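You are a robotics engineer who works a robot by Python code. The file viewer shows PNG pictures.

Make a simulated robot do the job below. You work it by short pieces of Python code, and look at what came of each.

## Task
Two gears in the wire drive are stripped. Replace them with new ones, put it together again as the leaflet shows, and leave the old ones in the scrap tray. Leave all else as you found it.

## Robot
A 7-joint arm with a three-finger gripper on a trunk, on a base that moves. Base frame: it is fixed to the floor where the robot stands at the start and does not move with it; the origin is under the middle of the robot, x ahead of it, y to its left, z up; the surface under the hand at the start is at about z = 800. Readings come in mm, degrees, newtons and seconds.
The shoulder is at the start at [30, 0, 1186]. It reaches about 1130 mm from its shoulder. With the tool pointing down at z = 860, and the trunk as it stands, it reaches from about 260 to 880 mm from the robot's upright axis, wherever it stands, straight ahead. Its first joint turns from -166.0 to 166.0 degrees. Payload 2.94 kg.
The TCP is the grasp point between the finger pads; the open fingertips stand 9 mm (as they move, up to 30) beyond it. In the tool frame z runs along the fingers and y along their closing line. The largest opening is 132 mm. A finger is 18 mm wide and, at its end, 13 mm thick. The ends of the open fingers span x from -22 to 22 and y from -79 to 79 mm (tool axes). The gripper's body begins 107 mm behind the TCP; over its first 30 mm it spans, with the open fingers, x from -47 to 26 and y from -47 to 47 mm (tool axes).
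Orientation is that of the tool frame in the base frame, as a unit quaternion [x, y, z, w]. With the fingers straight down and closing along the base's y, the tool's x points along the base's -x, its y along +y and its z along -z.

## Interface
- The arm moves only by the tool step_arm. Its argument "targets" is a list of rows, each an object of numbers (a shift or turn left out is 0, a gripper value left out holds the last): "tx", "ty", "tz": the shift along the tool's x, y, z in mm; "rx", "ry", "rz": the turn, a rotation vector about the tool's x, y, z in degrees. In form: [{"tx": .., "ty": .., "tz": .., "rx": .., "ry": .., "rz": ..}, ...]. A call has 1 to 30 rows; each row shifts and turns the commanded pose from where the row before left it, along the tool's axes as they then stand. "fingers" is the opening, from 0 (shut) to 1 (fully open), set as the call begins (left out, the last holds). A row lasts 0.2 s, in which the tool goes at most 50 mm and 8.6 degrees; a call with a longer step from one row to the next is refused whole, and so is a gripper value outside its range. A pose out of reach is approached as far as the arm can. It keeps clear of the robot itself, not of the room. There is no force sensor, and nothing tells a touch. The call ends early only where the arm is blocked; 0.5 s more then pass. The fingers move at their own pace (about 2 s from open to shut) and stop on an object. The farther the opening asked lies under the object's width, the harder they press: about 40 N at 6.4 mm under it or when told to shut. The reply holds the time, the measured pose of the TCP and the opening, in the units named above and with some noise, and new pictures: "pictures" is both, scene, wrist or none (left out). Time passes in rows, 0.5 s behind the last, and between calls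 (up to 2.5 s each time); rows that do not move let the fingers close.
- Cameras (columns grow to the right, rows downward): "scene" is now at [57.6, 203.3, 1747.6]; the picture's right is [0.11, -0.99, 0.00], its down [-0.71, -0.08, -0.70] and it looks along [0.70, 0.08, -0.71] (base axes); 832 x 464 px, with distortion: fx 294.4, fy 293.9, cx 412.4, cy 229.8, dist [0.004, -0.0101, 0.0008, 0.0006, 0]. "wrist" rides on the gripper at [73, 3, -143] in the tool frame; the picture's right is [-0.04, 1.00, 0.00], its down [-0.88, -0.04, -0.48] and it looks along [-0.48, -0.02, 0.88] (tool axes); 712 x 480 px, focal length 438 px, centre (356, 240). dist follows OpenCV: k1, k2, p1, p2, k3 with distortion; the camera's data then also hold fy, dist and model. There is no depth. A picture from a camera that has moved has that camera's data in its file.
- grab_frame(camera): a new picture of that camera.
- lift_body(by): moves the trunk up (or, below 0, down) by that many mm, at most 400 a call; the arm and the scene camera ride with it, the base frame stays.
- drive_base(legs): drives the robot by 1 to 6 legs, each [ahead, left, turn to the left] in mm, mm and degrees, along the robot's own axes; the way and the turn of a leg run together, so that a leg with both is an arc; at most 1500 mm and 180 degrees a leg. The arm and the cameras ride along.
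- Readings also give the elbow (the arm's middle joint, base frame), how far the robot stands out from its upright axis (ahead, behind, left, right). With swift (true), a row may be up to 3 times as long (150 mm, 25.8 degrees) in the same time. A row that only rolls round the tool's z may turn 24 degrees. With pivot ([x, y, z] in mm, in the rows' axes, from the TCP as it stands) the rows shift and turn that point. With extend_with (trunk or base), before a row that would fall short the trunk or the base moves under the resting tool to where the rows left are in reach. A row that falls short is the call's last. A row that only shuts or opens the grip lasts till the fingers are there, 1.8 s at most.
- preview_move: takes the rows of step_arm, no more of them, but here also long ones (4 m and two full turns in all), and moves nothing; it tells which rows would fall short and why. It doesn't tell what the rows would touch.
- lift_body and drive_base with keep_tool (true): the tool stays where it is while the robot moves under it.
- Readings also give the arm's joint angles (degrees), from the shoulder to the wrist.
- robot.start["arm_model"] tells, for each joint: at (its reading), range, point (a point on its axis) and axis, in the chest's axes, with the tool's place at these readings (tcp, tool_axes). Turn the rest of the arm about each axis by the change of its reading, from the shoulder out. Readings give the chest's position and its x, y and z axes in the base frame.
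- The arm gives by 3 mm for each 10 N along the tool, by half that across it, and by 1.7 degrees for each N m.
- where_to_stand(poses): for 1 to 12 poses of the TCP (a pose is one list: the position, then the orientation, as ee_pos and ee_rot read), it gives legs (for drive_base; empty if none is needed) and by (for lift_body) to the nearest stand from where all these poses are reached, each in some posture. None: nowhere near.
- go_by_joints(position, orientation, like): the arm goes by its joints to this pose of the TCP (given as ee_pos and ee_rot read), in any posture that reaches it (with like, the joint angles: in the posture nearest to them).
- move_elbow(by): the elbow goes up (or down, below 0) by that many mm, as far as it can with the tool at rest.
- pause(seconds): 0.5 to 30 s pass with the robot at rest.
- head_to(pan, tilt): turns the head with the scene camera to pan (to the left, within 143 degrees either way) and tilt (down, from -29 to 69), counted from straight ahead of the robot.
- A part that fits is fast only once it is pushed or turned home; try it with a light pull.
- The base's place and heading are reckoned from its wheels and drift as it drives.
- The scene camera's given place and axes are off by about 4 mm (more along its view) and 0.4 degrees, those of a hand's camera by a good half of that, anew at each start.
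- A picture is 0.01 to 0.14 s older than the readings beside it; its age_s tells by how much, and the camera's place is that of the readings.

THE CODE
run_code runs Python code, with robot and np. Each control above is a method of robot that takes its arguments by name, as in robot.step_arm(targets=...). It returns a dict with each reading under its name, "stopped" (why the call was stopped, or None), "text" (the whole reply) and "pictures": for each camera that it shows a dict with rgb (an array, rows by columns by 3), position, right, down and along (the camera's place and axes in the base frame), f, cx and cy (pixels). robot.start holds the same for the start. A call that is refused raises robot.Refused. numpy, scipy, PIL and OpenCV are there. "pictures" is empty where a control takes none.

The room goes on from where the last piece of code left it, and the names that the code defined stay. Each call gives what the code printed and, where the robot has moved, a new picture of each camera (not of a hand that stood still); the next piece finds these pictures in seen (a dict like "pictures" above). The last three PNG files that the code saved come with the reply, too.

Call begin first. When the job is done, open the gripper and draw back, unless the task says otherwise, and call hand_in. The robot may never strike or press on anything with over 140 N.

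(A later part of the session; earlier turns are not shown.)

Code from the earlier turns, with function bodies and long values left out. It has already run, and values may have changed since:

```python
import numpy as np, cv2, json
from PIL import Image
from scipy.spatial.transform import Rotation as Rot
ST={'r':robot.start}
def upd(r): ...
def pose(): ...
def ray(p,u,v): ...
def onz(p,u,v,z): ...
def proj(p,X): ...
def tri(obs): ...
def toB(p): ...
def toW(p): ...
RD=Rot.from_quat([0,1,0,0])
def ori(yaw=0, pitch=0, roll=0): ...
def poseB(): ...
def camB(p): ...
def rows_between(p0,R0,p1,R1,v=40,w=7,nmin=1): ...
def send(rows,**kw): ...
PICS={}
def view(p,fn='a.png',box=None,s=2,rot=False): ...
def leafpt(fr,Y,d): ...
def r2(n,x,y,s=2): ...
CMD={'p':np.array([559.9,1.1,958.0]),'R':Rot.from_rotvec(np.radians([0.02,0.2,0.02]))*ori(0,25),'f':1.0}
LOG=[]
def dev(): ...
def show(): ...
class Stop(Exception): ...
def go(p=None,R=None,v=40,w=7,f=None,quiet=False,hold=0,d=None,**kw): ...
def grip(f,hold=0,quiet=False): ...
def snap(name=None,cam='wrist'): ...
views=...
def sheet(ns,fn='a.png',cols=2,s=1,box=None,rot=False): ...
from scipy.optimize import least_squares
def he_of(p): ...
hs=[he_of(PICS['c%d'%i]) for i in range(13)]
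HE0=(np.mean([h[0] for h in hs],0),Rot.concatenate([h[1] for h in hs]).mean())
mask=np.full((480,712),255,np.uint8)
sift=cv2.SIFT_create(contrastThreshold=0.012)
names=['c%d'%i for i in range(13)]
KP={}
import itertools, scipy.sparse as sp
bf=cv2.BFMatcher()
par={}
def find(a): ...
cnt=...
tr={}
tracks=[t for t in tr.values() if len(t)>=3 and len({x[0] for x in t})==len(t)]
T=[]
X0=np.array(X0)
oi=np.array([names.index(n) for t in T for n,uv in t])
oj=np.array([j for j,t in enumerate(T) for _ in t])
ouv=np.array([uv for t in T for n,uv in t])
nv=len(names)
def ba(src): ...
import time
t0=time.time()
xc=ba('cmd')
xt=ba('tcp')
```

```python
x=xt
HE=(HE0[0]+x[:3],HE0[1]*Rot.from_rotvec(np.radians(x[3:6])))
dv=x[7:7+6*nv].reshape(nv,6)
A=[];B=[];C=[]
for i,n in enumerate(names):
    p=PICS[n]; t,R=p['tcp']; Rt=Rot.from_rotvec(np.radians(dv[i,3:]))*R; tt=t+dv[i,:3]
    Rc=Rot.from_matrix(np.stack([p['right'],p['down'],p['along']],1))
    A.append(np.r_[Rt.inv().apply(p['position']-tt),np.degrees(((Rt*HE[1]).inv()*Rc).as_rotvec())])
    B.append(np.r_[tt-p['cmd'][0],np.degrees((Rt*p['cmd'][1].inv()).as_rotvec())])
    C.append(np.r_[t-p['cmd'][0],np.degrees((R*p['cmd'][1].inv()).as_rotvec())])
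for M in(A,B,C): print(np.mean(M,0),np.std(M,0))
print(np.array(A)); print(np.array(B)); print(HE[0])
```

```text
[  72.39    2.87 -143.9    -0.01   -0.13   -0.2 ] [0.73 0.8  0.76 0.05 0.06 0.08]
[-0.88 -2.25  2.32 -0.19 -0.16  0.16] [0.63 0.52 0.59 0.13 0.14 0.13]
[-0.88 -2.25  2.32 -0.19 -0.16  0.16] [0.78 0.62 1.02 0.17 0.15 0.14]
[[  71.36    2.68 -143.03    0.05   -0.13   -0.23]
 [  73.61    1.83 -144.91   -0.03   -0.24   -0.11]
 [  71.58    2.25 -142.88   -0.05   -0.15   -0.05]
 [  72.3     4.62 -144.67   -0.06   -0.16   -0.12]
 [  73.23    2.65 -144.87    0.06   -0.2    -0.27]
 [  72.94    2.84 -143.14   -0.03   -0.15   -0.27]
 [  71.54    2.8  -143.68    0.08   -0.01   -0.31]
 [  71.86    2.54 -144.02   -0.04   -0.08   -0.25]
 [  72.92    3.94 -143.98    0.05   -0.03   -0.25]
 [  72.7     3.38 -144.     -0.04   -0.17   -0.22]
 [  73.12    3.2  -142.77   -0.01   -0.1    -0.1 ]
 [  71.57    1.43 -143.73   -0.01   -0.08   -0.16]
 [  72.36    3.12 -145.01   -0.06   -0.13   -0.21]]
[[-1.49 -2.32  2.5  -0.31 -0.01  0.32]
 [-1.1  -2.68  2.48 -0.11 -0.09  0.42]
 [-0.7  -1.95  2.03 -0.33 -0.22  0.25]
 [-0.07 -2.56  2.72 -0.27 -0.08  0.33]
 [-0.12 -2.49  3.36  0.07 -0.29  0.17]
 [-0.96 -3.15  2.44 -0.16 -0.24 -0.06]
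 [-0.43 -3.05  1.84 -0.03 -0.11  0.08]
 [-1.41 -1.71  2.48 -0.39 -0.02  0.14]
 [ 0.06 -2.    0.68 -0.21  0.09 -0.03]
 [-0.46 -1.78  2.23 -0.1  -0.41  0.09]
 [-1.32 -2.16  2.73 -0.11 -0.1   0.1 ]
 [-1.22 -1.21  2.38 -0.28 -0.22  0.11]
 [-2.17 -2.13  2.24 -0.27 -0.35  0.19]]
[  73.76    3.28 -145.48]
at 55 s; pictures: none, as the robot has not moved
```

```python
CMD['p']=CMD['p']+np.array([-1.0,-2.1,2.3]); CMD['R']=Rot.from_rotvec(np.radians([-0.19,-0.16,0.16]))*CMD['R']; LOG.clear()
HE=(HE0[0]+0.7*xt[:3]+0.3*xc[:3],HE0[1]*Rot.from_rotvec(np.radians(xt[3:6])))
def setcam(p,t,R):
    M=(R*HE[1]).as_matrix()
    p.update(position=t+R.apply(HE[0]),right=M[:,0],down=M[:,1],along=M[:,2],cx=355.5,cy=239.5,f=438.0,T=(t,R))
def snap(name=None,cam='wrist',wc=0.5):
    r=robot.grab_frame(camera=cam)
    p=camB(r['pictures'][cam])
    p['tcp']=poseB(); p['cmd']=(CMD['p'].copy(),CMD['R']); p['w']=ST['r']['width']
    if cam=='wrist':
        Rc=Rot.from_matrix(np.stack([p['right'],p['down'],p['along']],1))*HE0[1].inv()
        R=Rot.concatenate([Rc,p['tcp'][1]]).mean([2,1]); tc=p['position']-R.apply(HE0[0])
        p['meas']=0.5*(tc+p['tcp'][0])
        setcam(p,wc*CMD['p']+(1-wc)*p['meas'],R)
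    if name: PICS[name]=p
    return p
for i,n in enumerate(names):
    p=PICS[n]; t,R=p['tcp']; setcam(p,t+dv[i,:3],Rot.from_rotvec(np.radians(dv[i,3:]))*R)
go([560,0,1060],ori(0,0))
for f in (100,70,50,40,25,12,0):
    grip(f,hold=3); snap('f%d'%f)
sheet(['f100','f70','f50','f40','f25','f12'],'a.png'); view(PICS['f0'],'b.png')
```

```text
t 55.8 cmd [ 560.    0. 1060.] [ 0. -0.  0.] dev [-0.2  0.3  1.6] [ 0.2 -0.2 -0.4] w 132.0 q [-0.6, 4.2, 32.4, 93.7, 0.3, 49.2, 0.5] trunk -254.0
t 57.5 cmd [ 560.    0. 1060.] [ 0. -0.  0.] dev [-0.1  0.4  1.6] [ 0.1 -0.1 -0.4] w 100.0 q [-0.7, 4.2, 32.4, 93.7, 0.2, 49.3, 0.6] trunk -254.0
t 59.3 cmd [ 560.    0. 1060.] [ 0. -0.  0.] dev [-0.1  0.   0.8] [ 0.   0.  -0.4] w 69.9 q [-0.7, 4.3, 32.4, 93.7, 0.1, 49.3, 0.7] trunk -254.0
t 60.9 cmd [ 560.    0. 1060.] [ 0. -0.  0.] dev [0.2 0.  1.2] [ 0.   0.  -0.4] w 50.1 q [-0.7, 4.4, 32.4, 93.6, 0.0, 49.5, 0.7] trunk -254.0
t 62.5 cmd [ 560.    0. 1060.] [ 0. -0.  0.] dev [-0.1 -0.3  1.1] [-0.1  0.1 -0.4] w 40.0 q [-0.7, 4.4, 32.4, 93.6, 0.0, 49.5, 0.8] trunk -254.0
t 63.9 cmd [ 560.    0. 1060.] [ 0. -0.  0.] dev [-0.4  0.2  0.9] [-0.1  0.1 -0.4] w 24.9 q [-0.7, 4.4, 32.3, 93.5, -0.1, 49.6, 0.9] trunk -254.0
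t 65.5 cmd [ 560.    0. 1060.] [ 0. -0.  0.] dev [-0.1  1.5  2.7] [-0.3  0.2 -0.3] w 11.8 q [-0.9, 4.4, 32.3, 93.6, -0.2, 49.7, 1.0] trunk -254.0
t 66.9 cmd [ 560.    0. 1060.] [ 0. -0.  0.] dev [0.1 1.4 2.2] [-0.2 -0.2 -0.3] w 0.0 q [-0.9, 4.2, 32.5, 93.8, -0.2, 49.1, 1.0] trunk -254.0
at 67 s; pictures: scene, wrist, a.png, b.png
```

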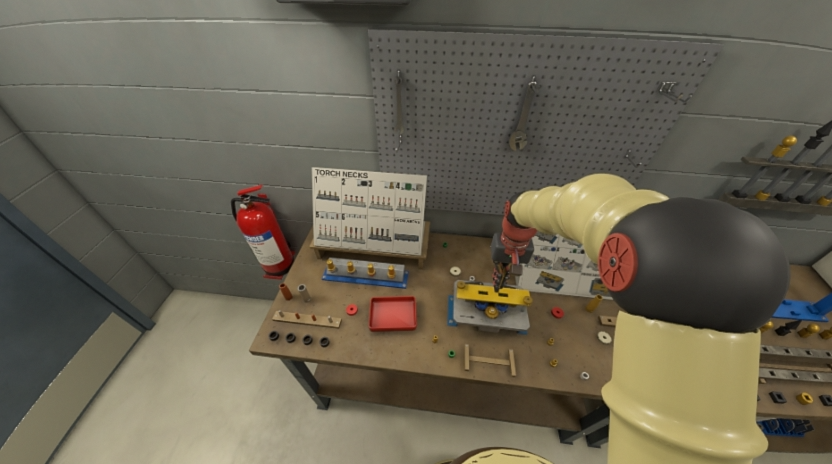

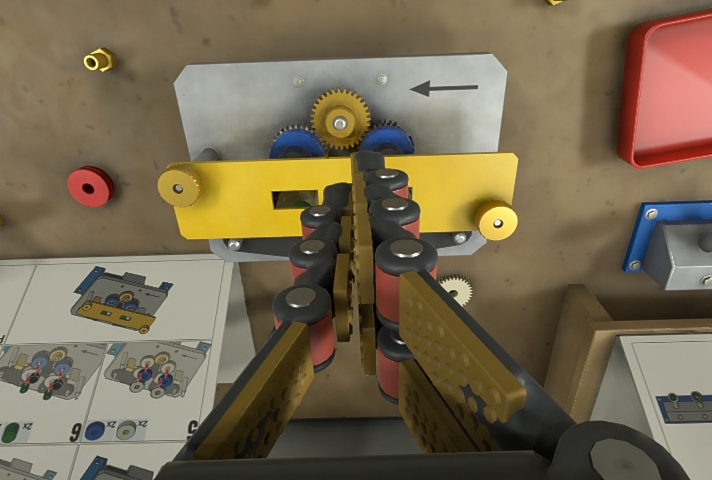

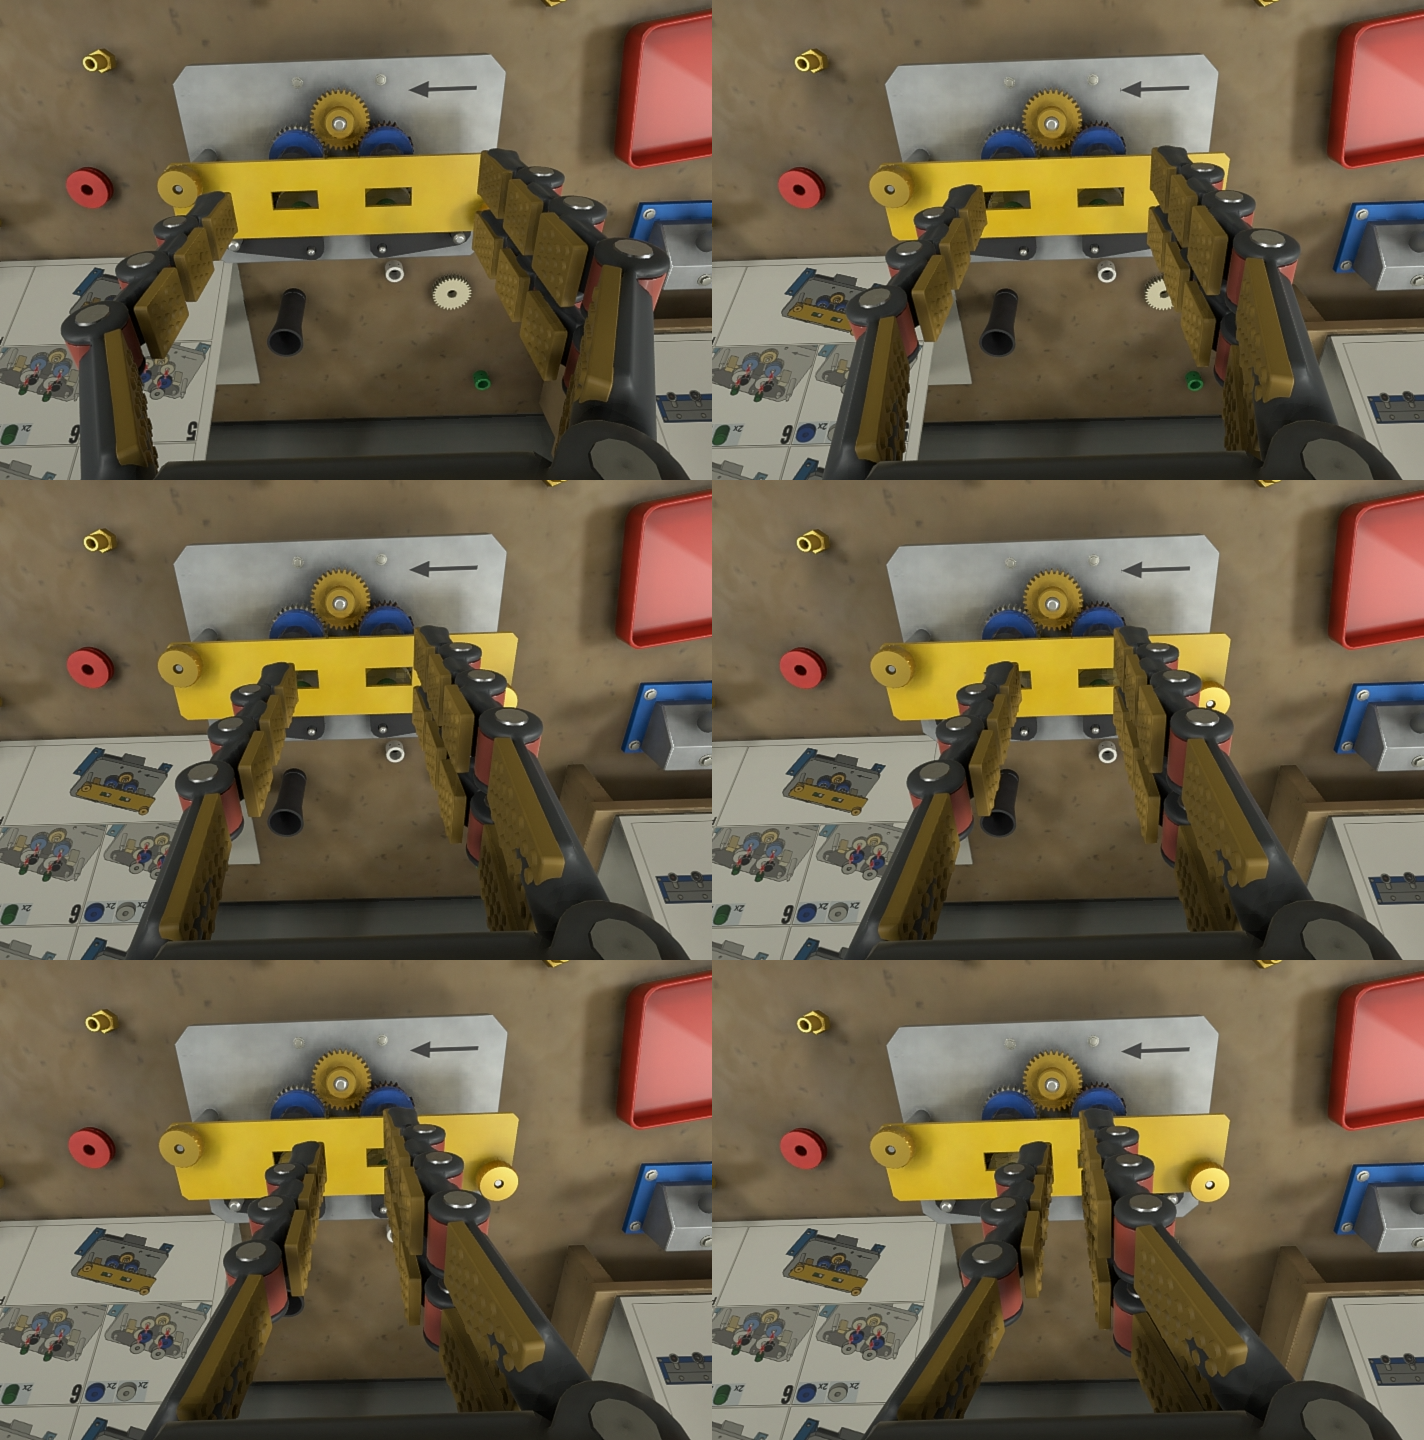

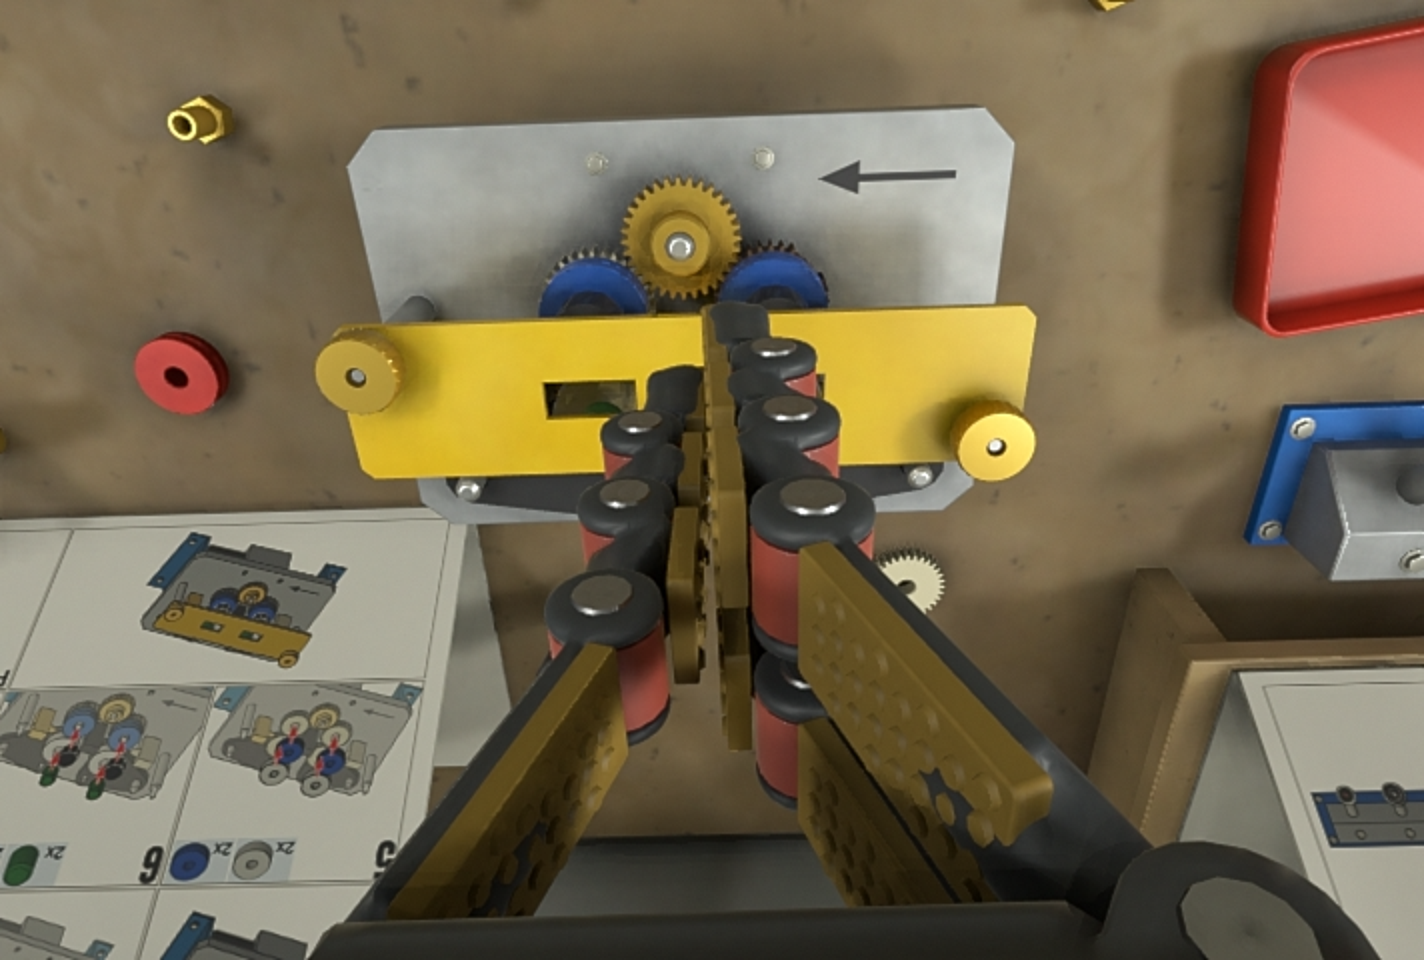

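```python
from PIL import ImageDraw
def zoom(p,box,s=6,fn=None,marks=None,grid=10,gain=1.0,gam=1.0):
    a=p['rgb'].astype(float)/255
    a=np.clip(gain*a**gam,0,1)
    im=Image.fromarray((a*255).astype(np.uint8)).crop(box); im=im.resize((im.width*s,im.height*s),Image.BICUBIC)
    D=ImageDraw.Draw(im)
    if grid:
        for u in range((box[0]//grid+1)*grid,box[2],grid):
            x=(u+.5-box[0])*s; D.line([x,0,x,6],fill=(0,255,255)); D.text((x-8,7),str(u),fill=(0,255,255))
        for v in range((box[1]//grid+1)*grid,box[3],grid):
            y=(v+.5-box[1])*s; D.line([0,y,6,y],fill=(0,255,255)); D.text((8,y-5),str(v),fill=(0,255,255))
    for m in (marks or []):
        col=(255,0,0)
        if isinstance(m,tuple): m,col=m
        m=np.atleast_2d(m); q=(m+.5-np.array(box[:2]))*s
        if len(q)==1:
            x,y=q[0]; D.line([x-6,y,x+6,y],fill=col); D.line([x,y-6,x,y+6],fill=col)
        else: D.line([tuple(k) for k in q],fill=col)
    if fn: im.save(fn)
    return im
def cat(ims,fn,cols=None):
    cols=cols or len(ims); w=max(i.width for i in ims);h=max(i.height for i in ims)
    S=Image.new('RGB',(w*cols,h*((len(ims)+cols-1)//cols)))
    for i,im in enumerate(ims): S.paste(im,(w*(i%cols),h*(i//cols)))
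    S.save(fn)
def toolcam():
    p={}; setcam(p,np.zeros(3),Rot.identity()); return p
TC=toolcam()
def rect(w,sgn,x0,x1,z0,z1): return proj(TC,[[x0,sgn*w/2,z0],[x0,sgn*w/2,z1],[x1,sgn*w/2,z1],[x1,sgn*w/2,z0],[x0,sgn*w/2,z0]])
cat([zoom(PICS['c7'],(110,180,230,320),6,marks=[rect(132,-1,-9,9,-11,9)]),zoom(PICS['c7'],(490,150,610,310),6,marks=[rect(132,1,4,22,-11,9),rect(132,1,-22,-4,-11,9)])],'a.png')
cat([zoom(PICS['f70'],(210,160,330,300),6,marks=[rect(70,-1,-9,9,8,28)]),zoom(PICS['f70'],(410,130,530,290),6,marks=[rect(70,1,4,22,8,28),rect(70,1,-22,-4,8,28)])],'b.png')
cat([zoom(PICS['f40'],(240,160,360,300),6,marks=[rect(40,-1,-9,9,10,30)]),zoom(PICS['f40'],(370,130,490,290),6,marks=[rect(40,1,4,22,10,30),rect(40,1,-22,-4,10,30)])],'c.png')
```

```text
at 67 s; pictures: a.png, b.png, c.png
```

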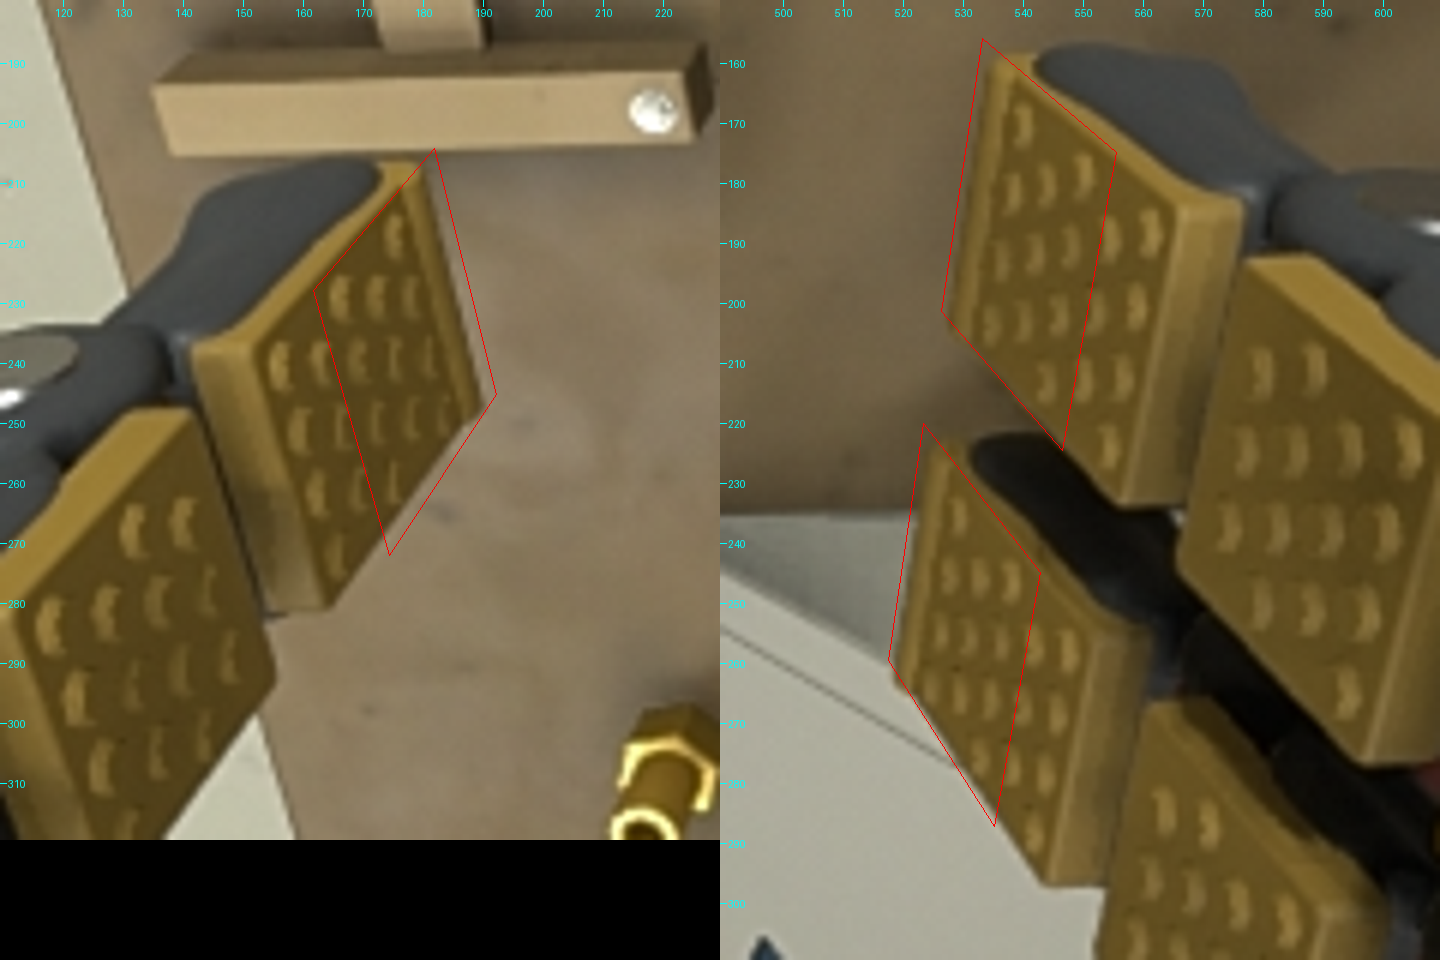

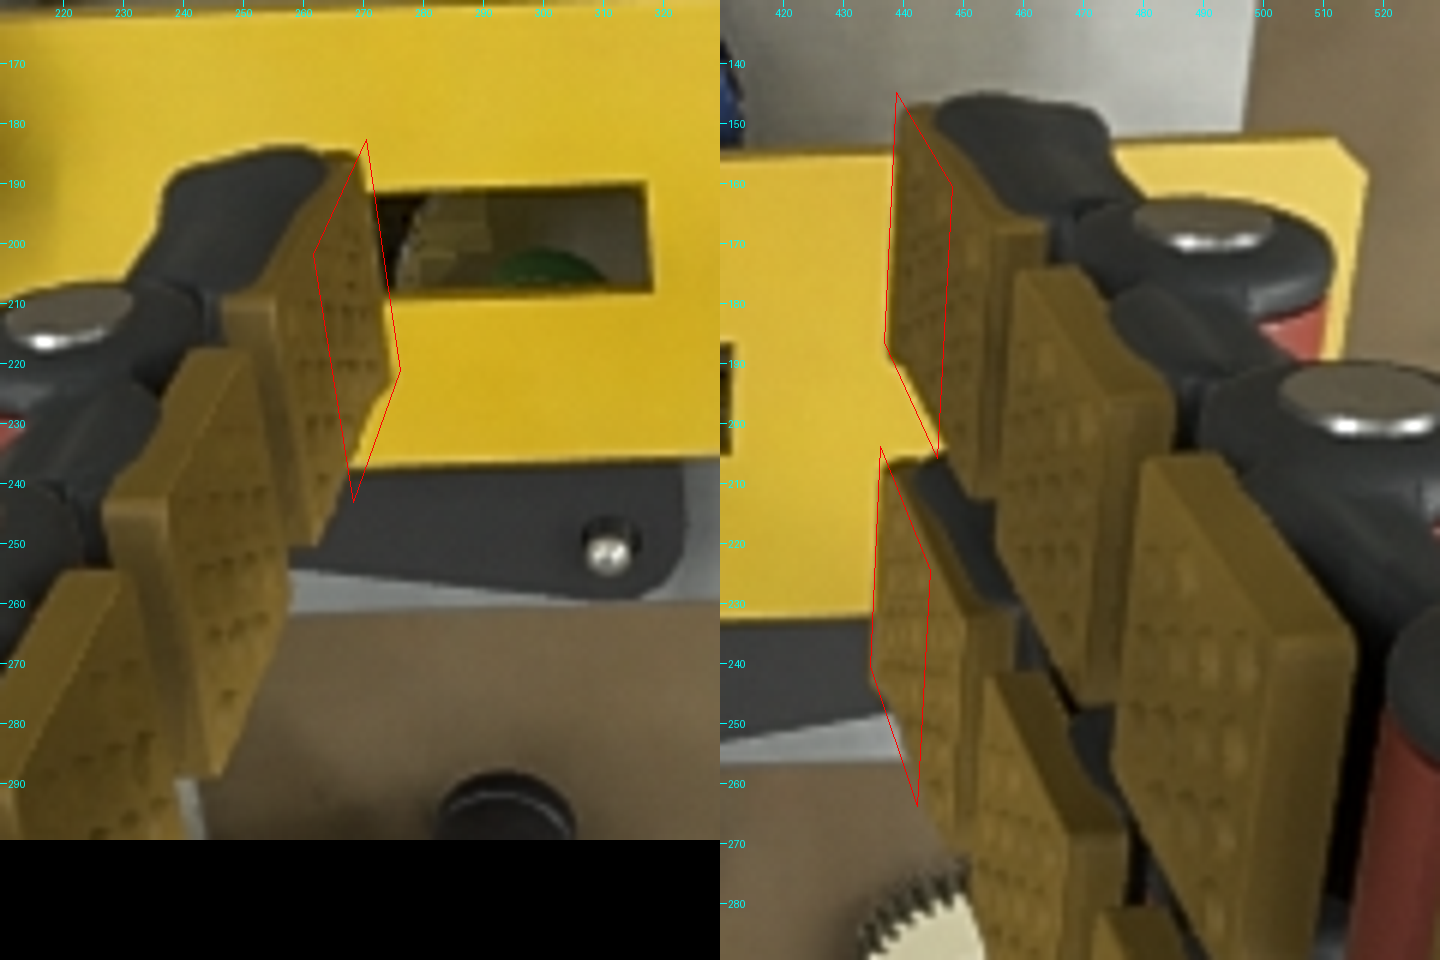

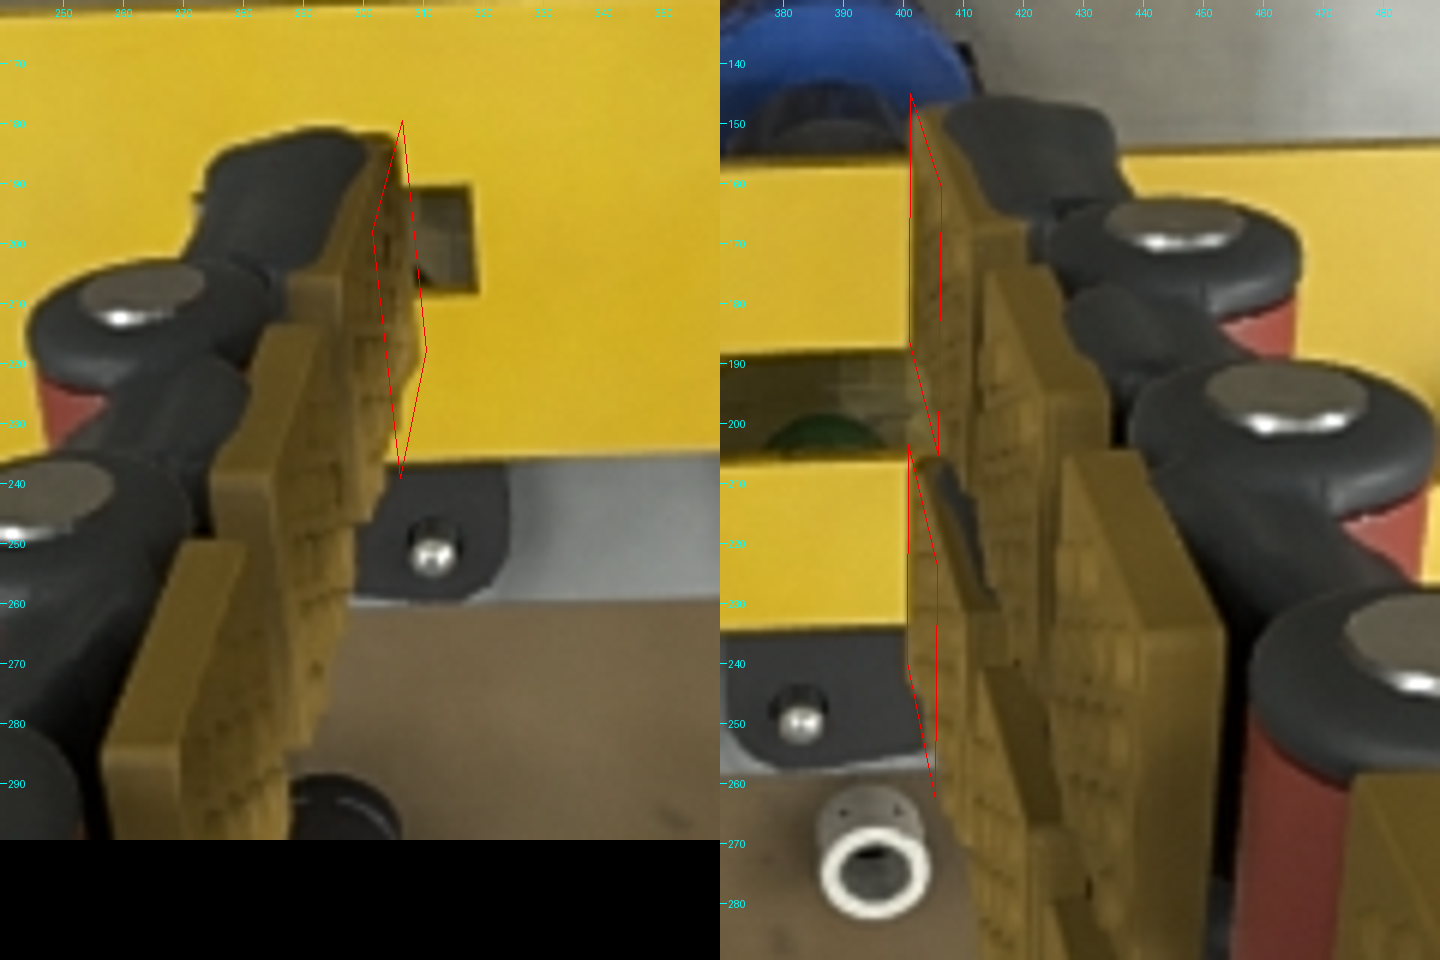

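```python
def tipz(w): return 30-(80-np.sqrt(80**2-min(abs(w/2-16),79)**2))*1.19
print([(w,round(tipz(w),1)) for w in (132,100,70,50,40,25,12,0)])
grip(132,quiet=True)
for n,p,R in [('sR1',[520,-300,1020],ori(0,-20)),('sR2',[540,-380,960],ori(0,0)),('sM',[480,-100,1000],ori(0,-20)),('sM2',[450,0,960],ori(0,0)),('sL1',[520,200,1020],ori(0,-20)),('sL2',[540,260,960],ori(0,0))]:
    if n=='sM': go(d=[0,0,60],quiet=True)
    go(p,R,hold=2); snap(n)
sheet(['sR1','sR2','sM','sM2','sL1','sL2'],'a.png')
```

```text
[(132, np.float64(9.1)), (100, np.float64(21.0)), (70, np.float64(27.3)), (50, np.float64(29.4)), (40, np.float64(29.9)), (25, np.float64(29.9)), (12, np.float64(29.3)), (0, np.float64(28.1))]
t 72.2 cmd [ 520. -300. 1020.] [  0. -20.   0.] dev [-1.9  1.8  0.1] [ 0.1 -0.  -0.1] w 131.6 q [26.7, 24.8, 26.8, 76.7, -9.4, 69.6, -22.2] trunk -254.0
t 73.6 cmd [ 540. -380.  960.] [ 0. -0.  0.] dev [-0.3 -1.  -0.3] [ 0.   0.2 -0.1] w 131.6 q [36.1, 24.5, 31.2, 77.7, -0.1, 46.5, -36.1] trunk -254.0
t 77.3 cmd [ 480. -100. 1000.] [  0. -20.   0.] dev [ 0.9 -1.7 -1. ] [ 0.  -0.2 -0. ] w 131.6 q [10.0, 13.0, 33.0, 92.3, -3.9, 61.0, -7.7] trunk -254.0
t 79.3 cmd [450.   0. 960.] [ 0. -0.  0.] dev [-0.1 -2.2  0.2] [ 0.1 -0.1 -0.3] w 131.6 q [-0.3, -2.3, 41.9, 108.9, 0.3, 31.2, 0.0] trunk -254.0
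t 82.0 cmd [ 520.  200. 1020.] [  0. -20.   0.] dev [-0.3 -1.4 -4.8] [-0.  -0.2  0.1] w 131.6 q [-19.4, 20.3, 28.7, 82.6, 6.9, 67.1, 15.2] trunk -254.0
t 83.5 cmd [540. 260. 960.] [ 0. -0.  0.] dev [ 0.1 -0.4 -0.6] [ 0.2 -0.  -0.3] w 131.6 q [-27.4, 16.5, 34.8, 87.3, 0.2, 41.0, 27.2] trunk -254.0
at 83 s; pictures: scene, wrist, a.png
```

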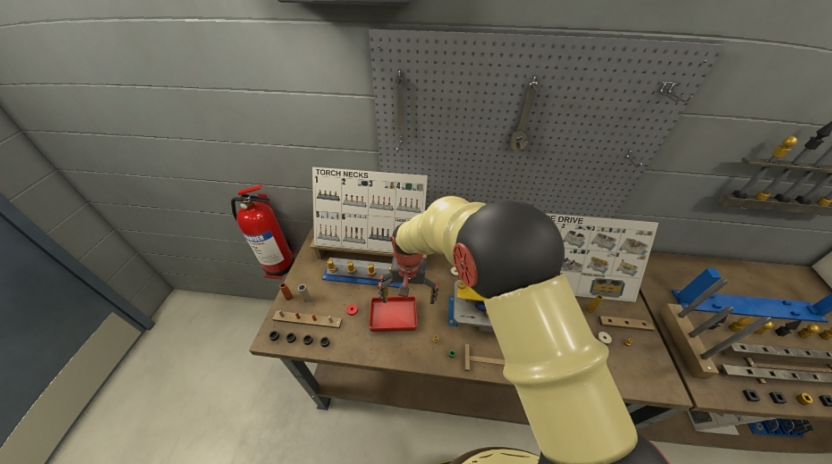

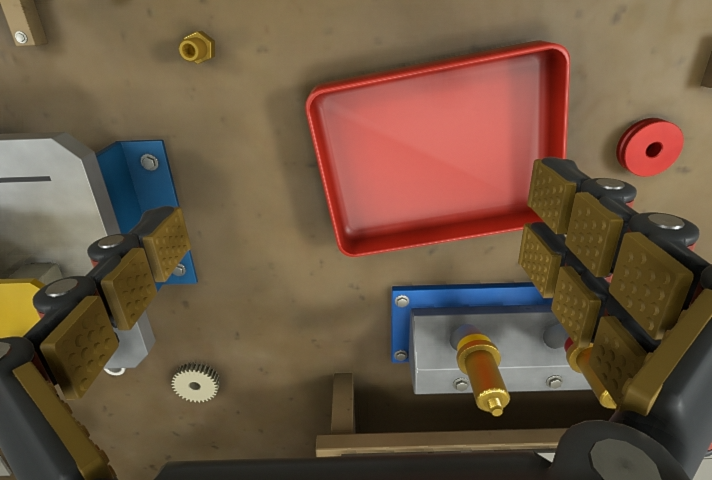

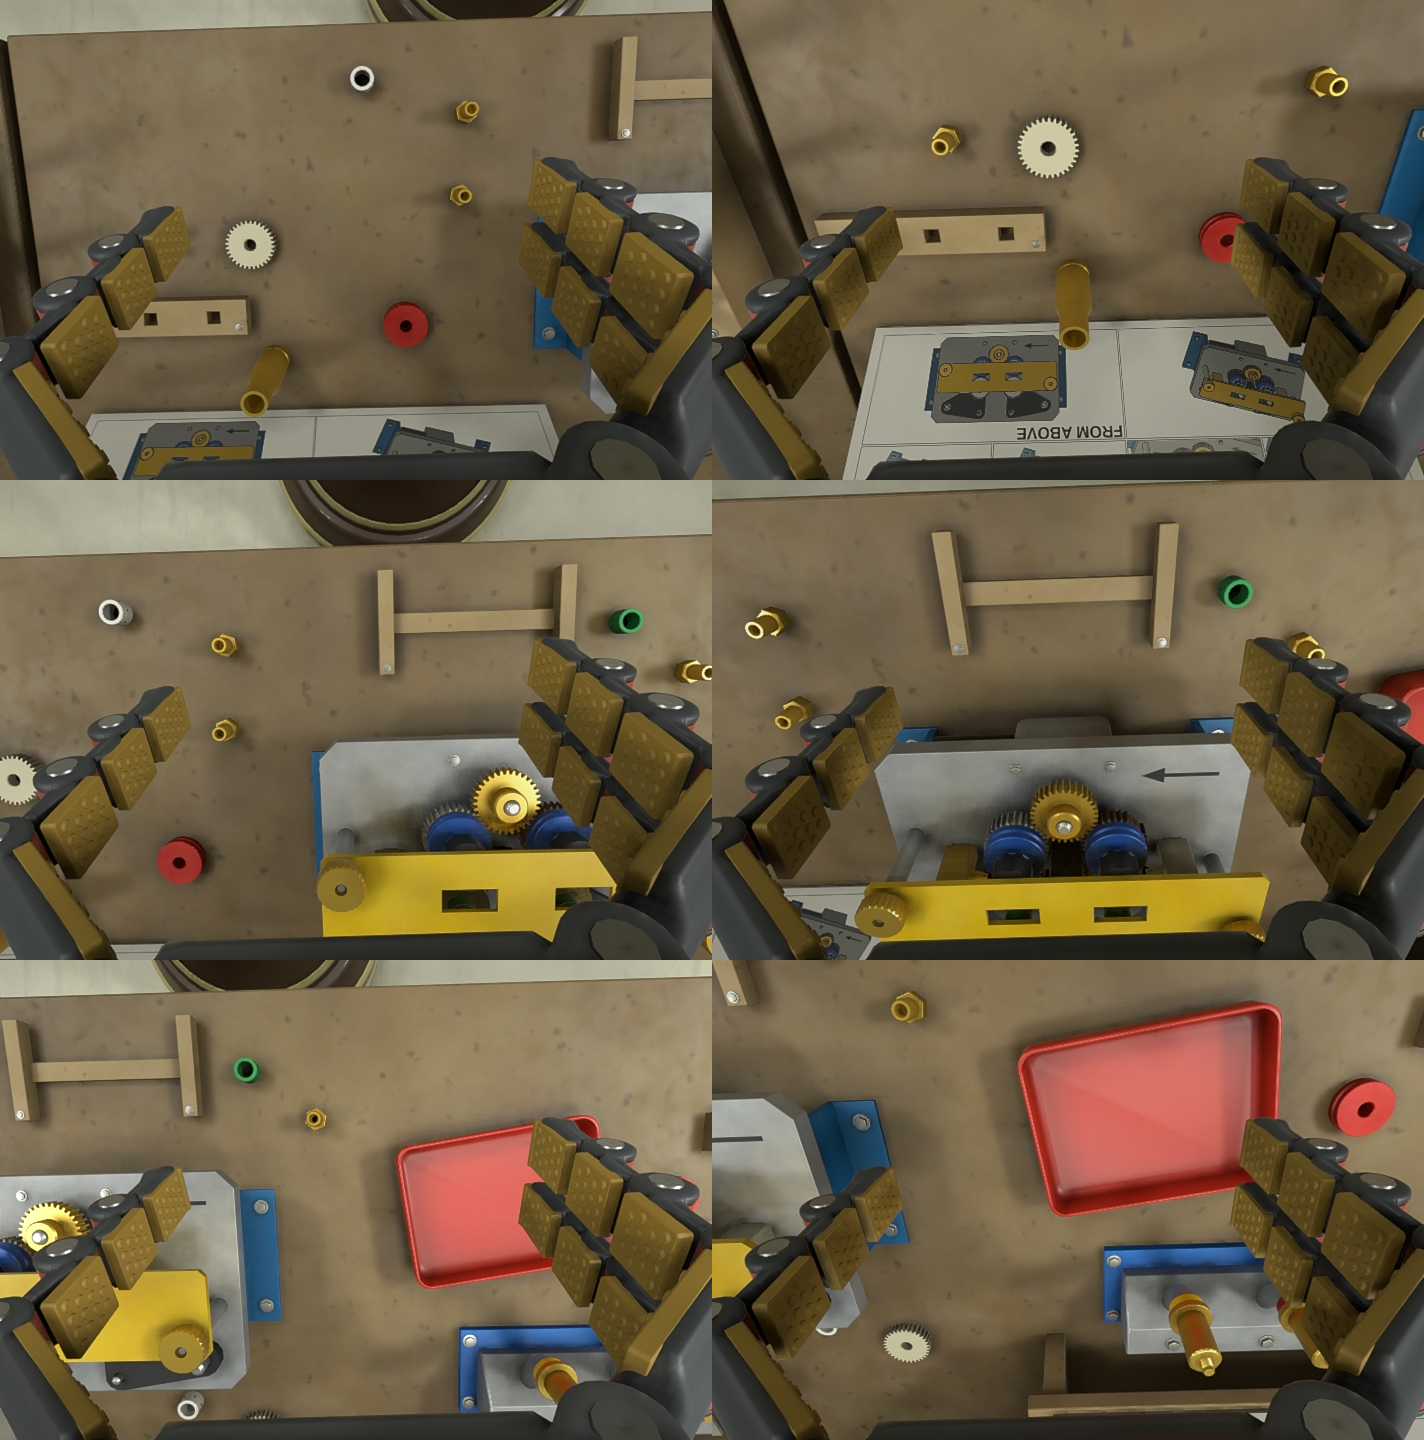

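```python
from scipy.ndimage import map_coordinates, gaussian_filter
from scipy.optimize import minimize
def circ(c,r,n=72,a0=0,a1=360):
    a=np.radians(np.linspace(a0,a1,n+1)); return np.array(c,float)+r*np.stack([np.cos(a),np.sin(a),0*a],1)
def ortho(p,c,half,z,s=6,gain=1,gam=1):
    # top view on plane z: up=+X, left=+Y
    hx,hy=(half,half) if np.isscalar(half) else half
    xs=c[0]+hx-(np.arange(int(2*hx*s))+.5)/s; ys=c[1]+hy-(np.arange(int(2*hy*s))+.5)/s
    Xg,Yg=np.meshgrid(xs,ys,indexing='ij')
    uv=proj(p,np.stack([Xg.ravel(),Yg.ravel(),np.full(Xg.size,z)],1)).reshape(*Xg.shape,2).astype(np.float32)
    a=cv2.remap(p['rgb'],uv[...,0],uv[...,1],cv2.INTER_CUBIC)
    return (np.clip(gain*(a/255.)**gam,0,1)*255).astype(np.uint8)
def oview(p,c,half,z,s=6,circles=(),step=10,gain=1,gam=1,polys=(),label=None):
    hx,hy=(half,half) if np.isscalar(half) else half
    im=Image.fromarray(ortho(p,c,half,z,s,gain,gam)); D=ImageDraw.Draw(im)
    f=lambda x,y:((c[1]+hy-y)*s,(c[0]+hx-x)*s)
    for y in np.arange(np.ceil((c[1]-hy)/step)*step,c[1]+hy,step):
        u=f(0,y)[0]; D.line([u,0,u,6],fill=(0,255,255)); D.text((u-8,7),'%d'%y,fill=(0,255,255))
    for x in np.arange(np.ceil((c[0]-hx)/step)*step,c[0]+hx,step):
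        v=f(x,0)[1]; D.line([0,v,6,v],fill=(0,255,255)); D.text((8,v-5),'%d'%x,fill=(0,255,255))
    for x,y,r in circles:
        u,v=f(x,y); D.ellipse([u-r*s,v-r*s,u+r*s,v+r*s],outline=(255,0,0))
    for P in polys: D.line([f(*q[:2]) for q in P],fill=(255,0,255))
    if label: D.text((40,25),label,fill=(255,255,255))
    return im
def edgepts(p,c,r,rng=2.0,n=72,a0=0,a1=360,thr=6,sign=0):
    if 'sm' not in p: p['sm']=[gaussian_filter(p['rgb'][...,k].astype(float),0.6) for k in range(3)]
    a=np.radians(np.linspace(a0,a1,n,endpoint=False)); rs=np.linspace(max(r-rng,.2),r+rng,41)
    P=np.array(c,float)+rs[None,:,None]*np.stack([np.cos(a),np.sin(a),0*a],1)[:,None,:]
    uv=proj(p,P.reshape(-1,3)).reshape(n,41,2)
    I=np.stack([map_coordinates(s,[uv[...,1],uv[...,0]],order=1,mode='nearest') for s in p['sm']],-1)
    ds=np.linalg.norm(uv[:,-1]-uv[:,0],axis=1)/40
    G=np.gradient(I,axis=1)/ds[:,None,None]
    g=np.linalg.norm(G,axis=2)/1.7 if sign==0 else sign*G.mean(2)
    g=gaussian_filter(g,(0,1.2)); k=g.argmax(1); i=np.arange(n)
    ok=(g[i,k]>thr)&(k>1)&(k<39)&(uv[i,k,0]>2)&(uv[i,k,0]<709)&(uv[i,k,1]>2)&(uv[i,k,1]<477)
    return uv[i,k][ok]
def fitc(ps,c,r,fixz=False,fixr=False,rng=(2.5,1.5,1.0),arcs=None,**kw):
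    c=np.array(c,float); ps=[PICS[p] if isinstance(p,str) else p for p in ps]
    for g in rng:
        Os=[];Ds=[]
        for p in ps:
            for a0,a1 in (arcs or [(0,360)]):
                uv=edgepts(p,c,r,g,n=max(8,int((a1-a0)/5)),a0=a0,a1=a1,**kw)
                d=p['along']+((uv[:,:1]-p['cx'])*p['right']+(uv[:,1:]-p['cy'])*p['down'])/p['f']
                Os.append(np.tile(p['position'],(len(d),1)));Ds.append(d)
        Os=np.vstack(Os);Ds=np.vstack(Ds); z0,r0=c[2],r
        def res(x):
            z=z0 if fixz else x[2]; rr=r0 if fixr else x[3]
            Q=Os+Ds*((z-Os[:,2])/Ds[:,2])[:,None]
            return np.linalg.norm(Q[:,:2]-x[:2],axis=1)-rr
        s=least_squares(res,np.r_[c,r],loss='cauchy',f_scale=0.25)
        c=np.array([s.x[0],s.x[1],z0 if fixz else s.x[2]]); r=r0 if fixr else s.x[3]
    return c,round(float(r),2),len(Os),round(float(np.median(abs(s.fun))),2)
print('nutR',fitc(['c0','c3','c4','c6','c7','c8','c9','c11','c12'],[585.6,-114.6,943],14))
X,e=tri([(PICS['c12'],495,153.5),(PICS['c1'],442.5,279),(PICS['c6'],519,42),(PICS['c2'],329.5,299)]);print(X,e)
print('nutL',fitc(['c1','c2','c3','c4','c6','c8','c9','c10','c12'],X,14))
print('gear2',tri([(PICS['sR1'],250,244),(PICS['sR2'],335.5,148),(PICS['c8'],564,380)]))
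print('gear1',tri([(PICS['c0'],462,280),(PICS['c3'],123,66),(PICS['c9'],545,77),(PICS['c5'],188,381)][:3]))
M=np.zeros((2*int(260*1.2),2*int(560*1.2),3),np.uint8)
ims=[oview(PICS[n],c,(200,230),797,1.5,step=50,label=n) for n,c in (('sL1',(540,200)),('sM',(540,-60)),('sR1',(540,-320)),('c12',(720,0)))]
cat(ims,'a.png',2)
```

```text
nutR (array([ 584.61, -113.36,  945.38]), 12.55, 607, 0.11)
[620.25  93.17 943.97] [0.05, 0.28, 0.07, 0.31]
nutL (array([620.16,  92.99, 945.49]), 12.55, 630, 0.13)
gear2 (array([ 553.52, -394.05,  807.37]), [0.93, 0.24, 0.69])
gear1 (array([774.66,  97.92, 808.58]), [0.11, 0.04, 0.14])
at 83 s; pictures: a.png
```

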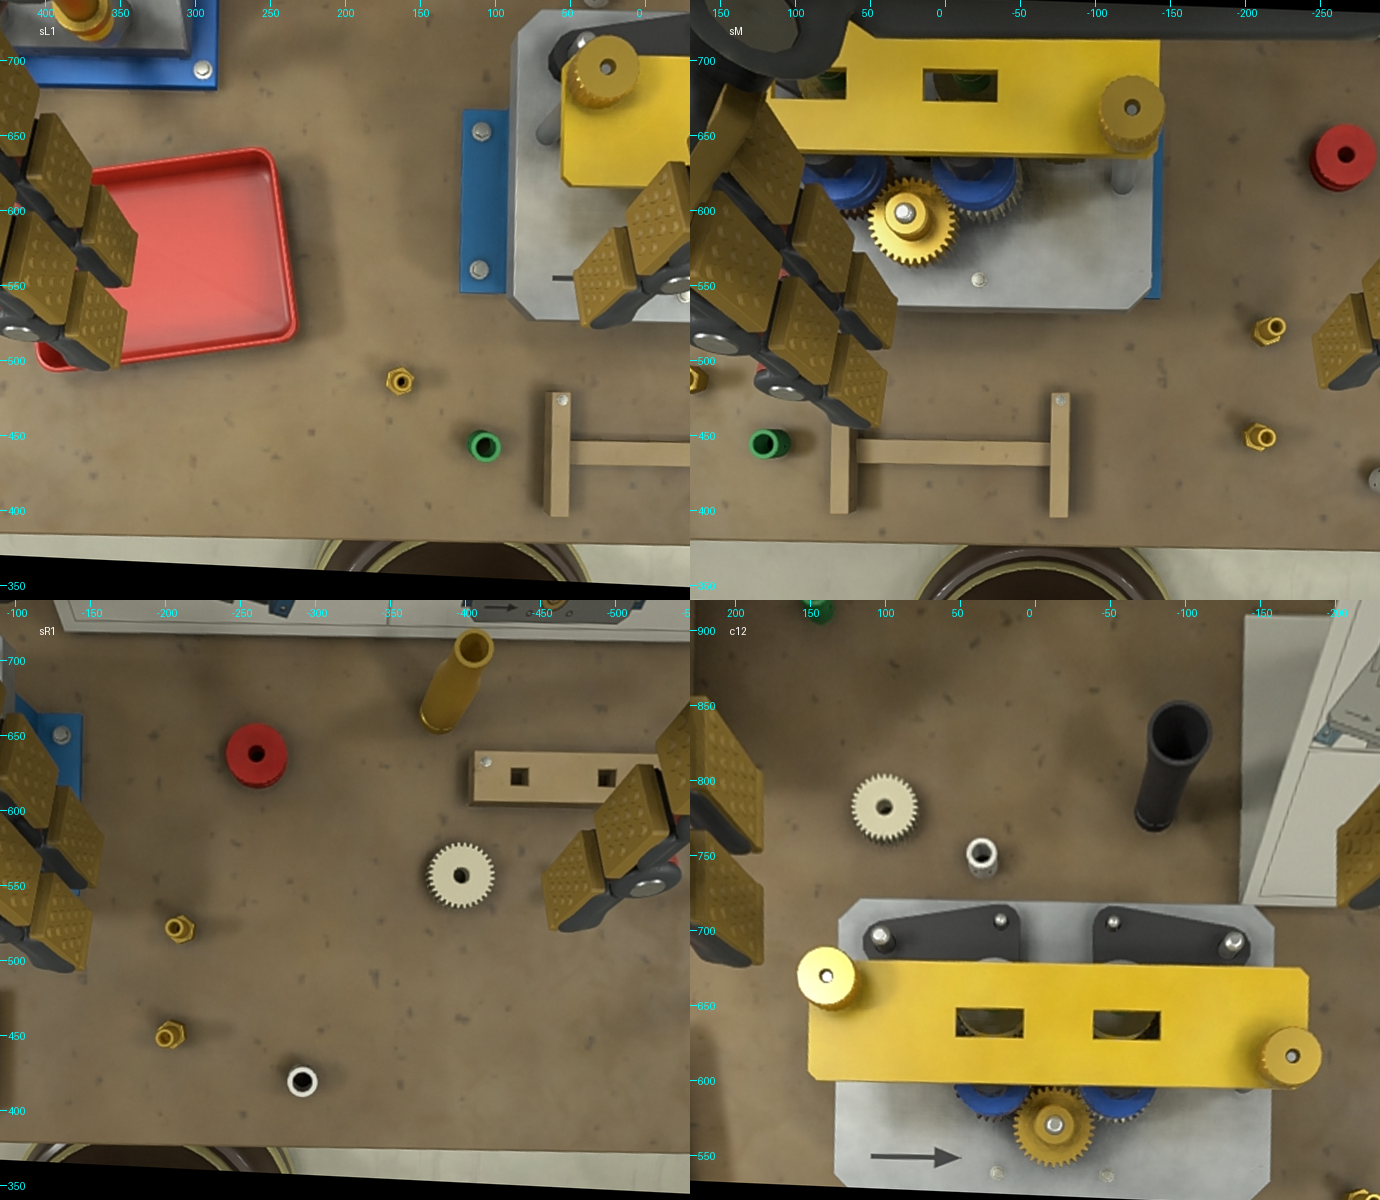

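```python
XB=X0+xt[7+6*nv:].reshape(-1,3)
for lo,hi in((790,802),(875,884),(928,938)):
    z=XB[(XB[:,2]>lo)&(XB[:,2]<hi),2]; print(len(z),np.median(z),np.std(z))
NR=np.array([584.6,-113.4,945.4]); NL=np.array([620.2,93.0,945.5])
go([540,200,1040],ori(0,0),quiet=True)
go([NR[0],NR[1],1040],ori(0,0),f=44,quiet=True)
go([NR[0],NR[1],990],hold=3)
p=snap('nR0',wc=1); c=fitc([p],NR,12.55,fixz=True,fixr=True); print(c,p['meas']-CMD['p'])
zoom(p,(250,80,460,280),5,'a.png',marks=[proj(p,circ(c[0],c[1]))])
```

```text
64 801.3819515456341 1.244806254842838
20 877.3498041015077 2.6937183846227204
7 931.1124573972592 2.534826082161431
t 88.7 cmd [ 584.6 -113.4  990. ] [ 0. -0.  0.] dev [-1.4  1.1  0.5] [ 0.   0.1 -0. ] w 43.5 q [10.9, 13.4, 33.7, 89.1, 0.2, 43.6, -11.3] trunk -254.0
(array([ 582.94, -115.05,  945.4 ]), 12.55, 32, 0.29) [-1.29  0.77 -0.49]
at 89 s; pictures: scene, wrist, a.png
```

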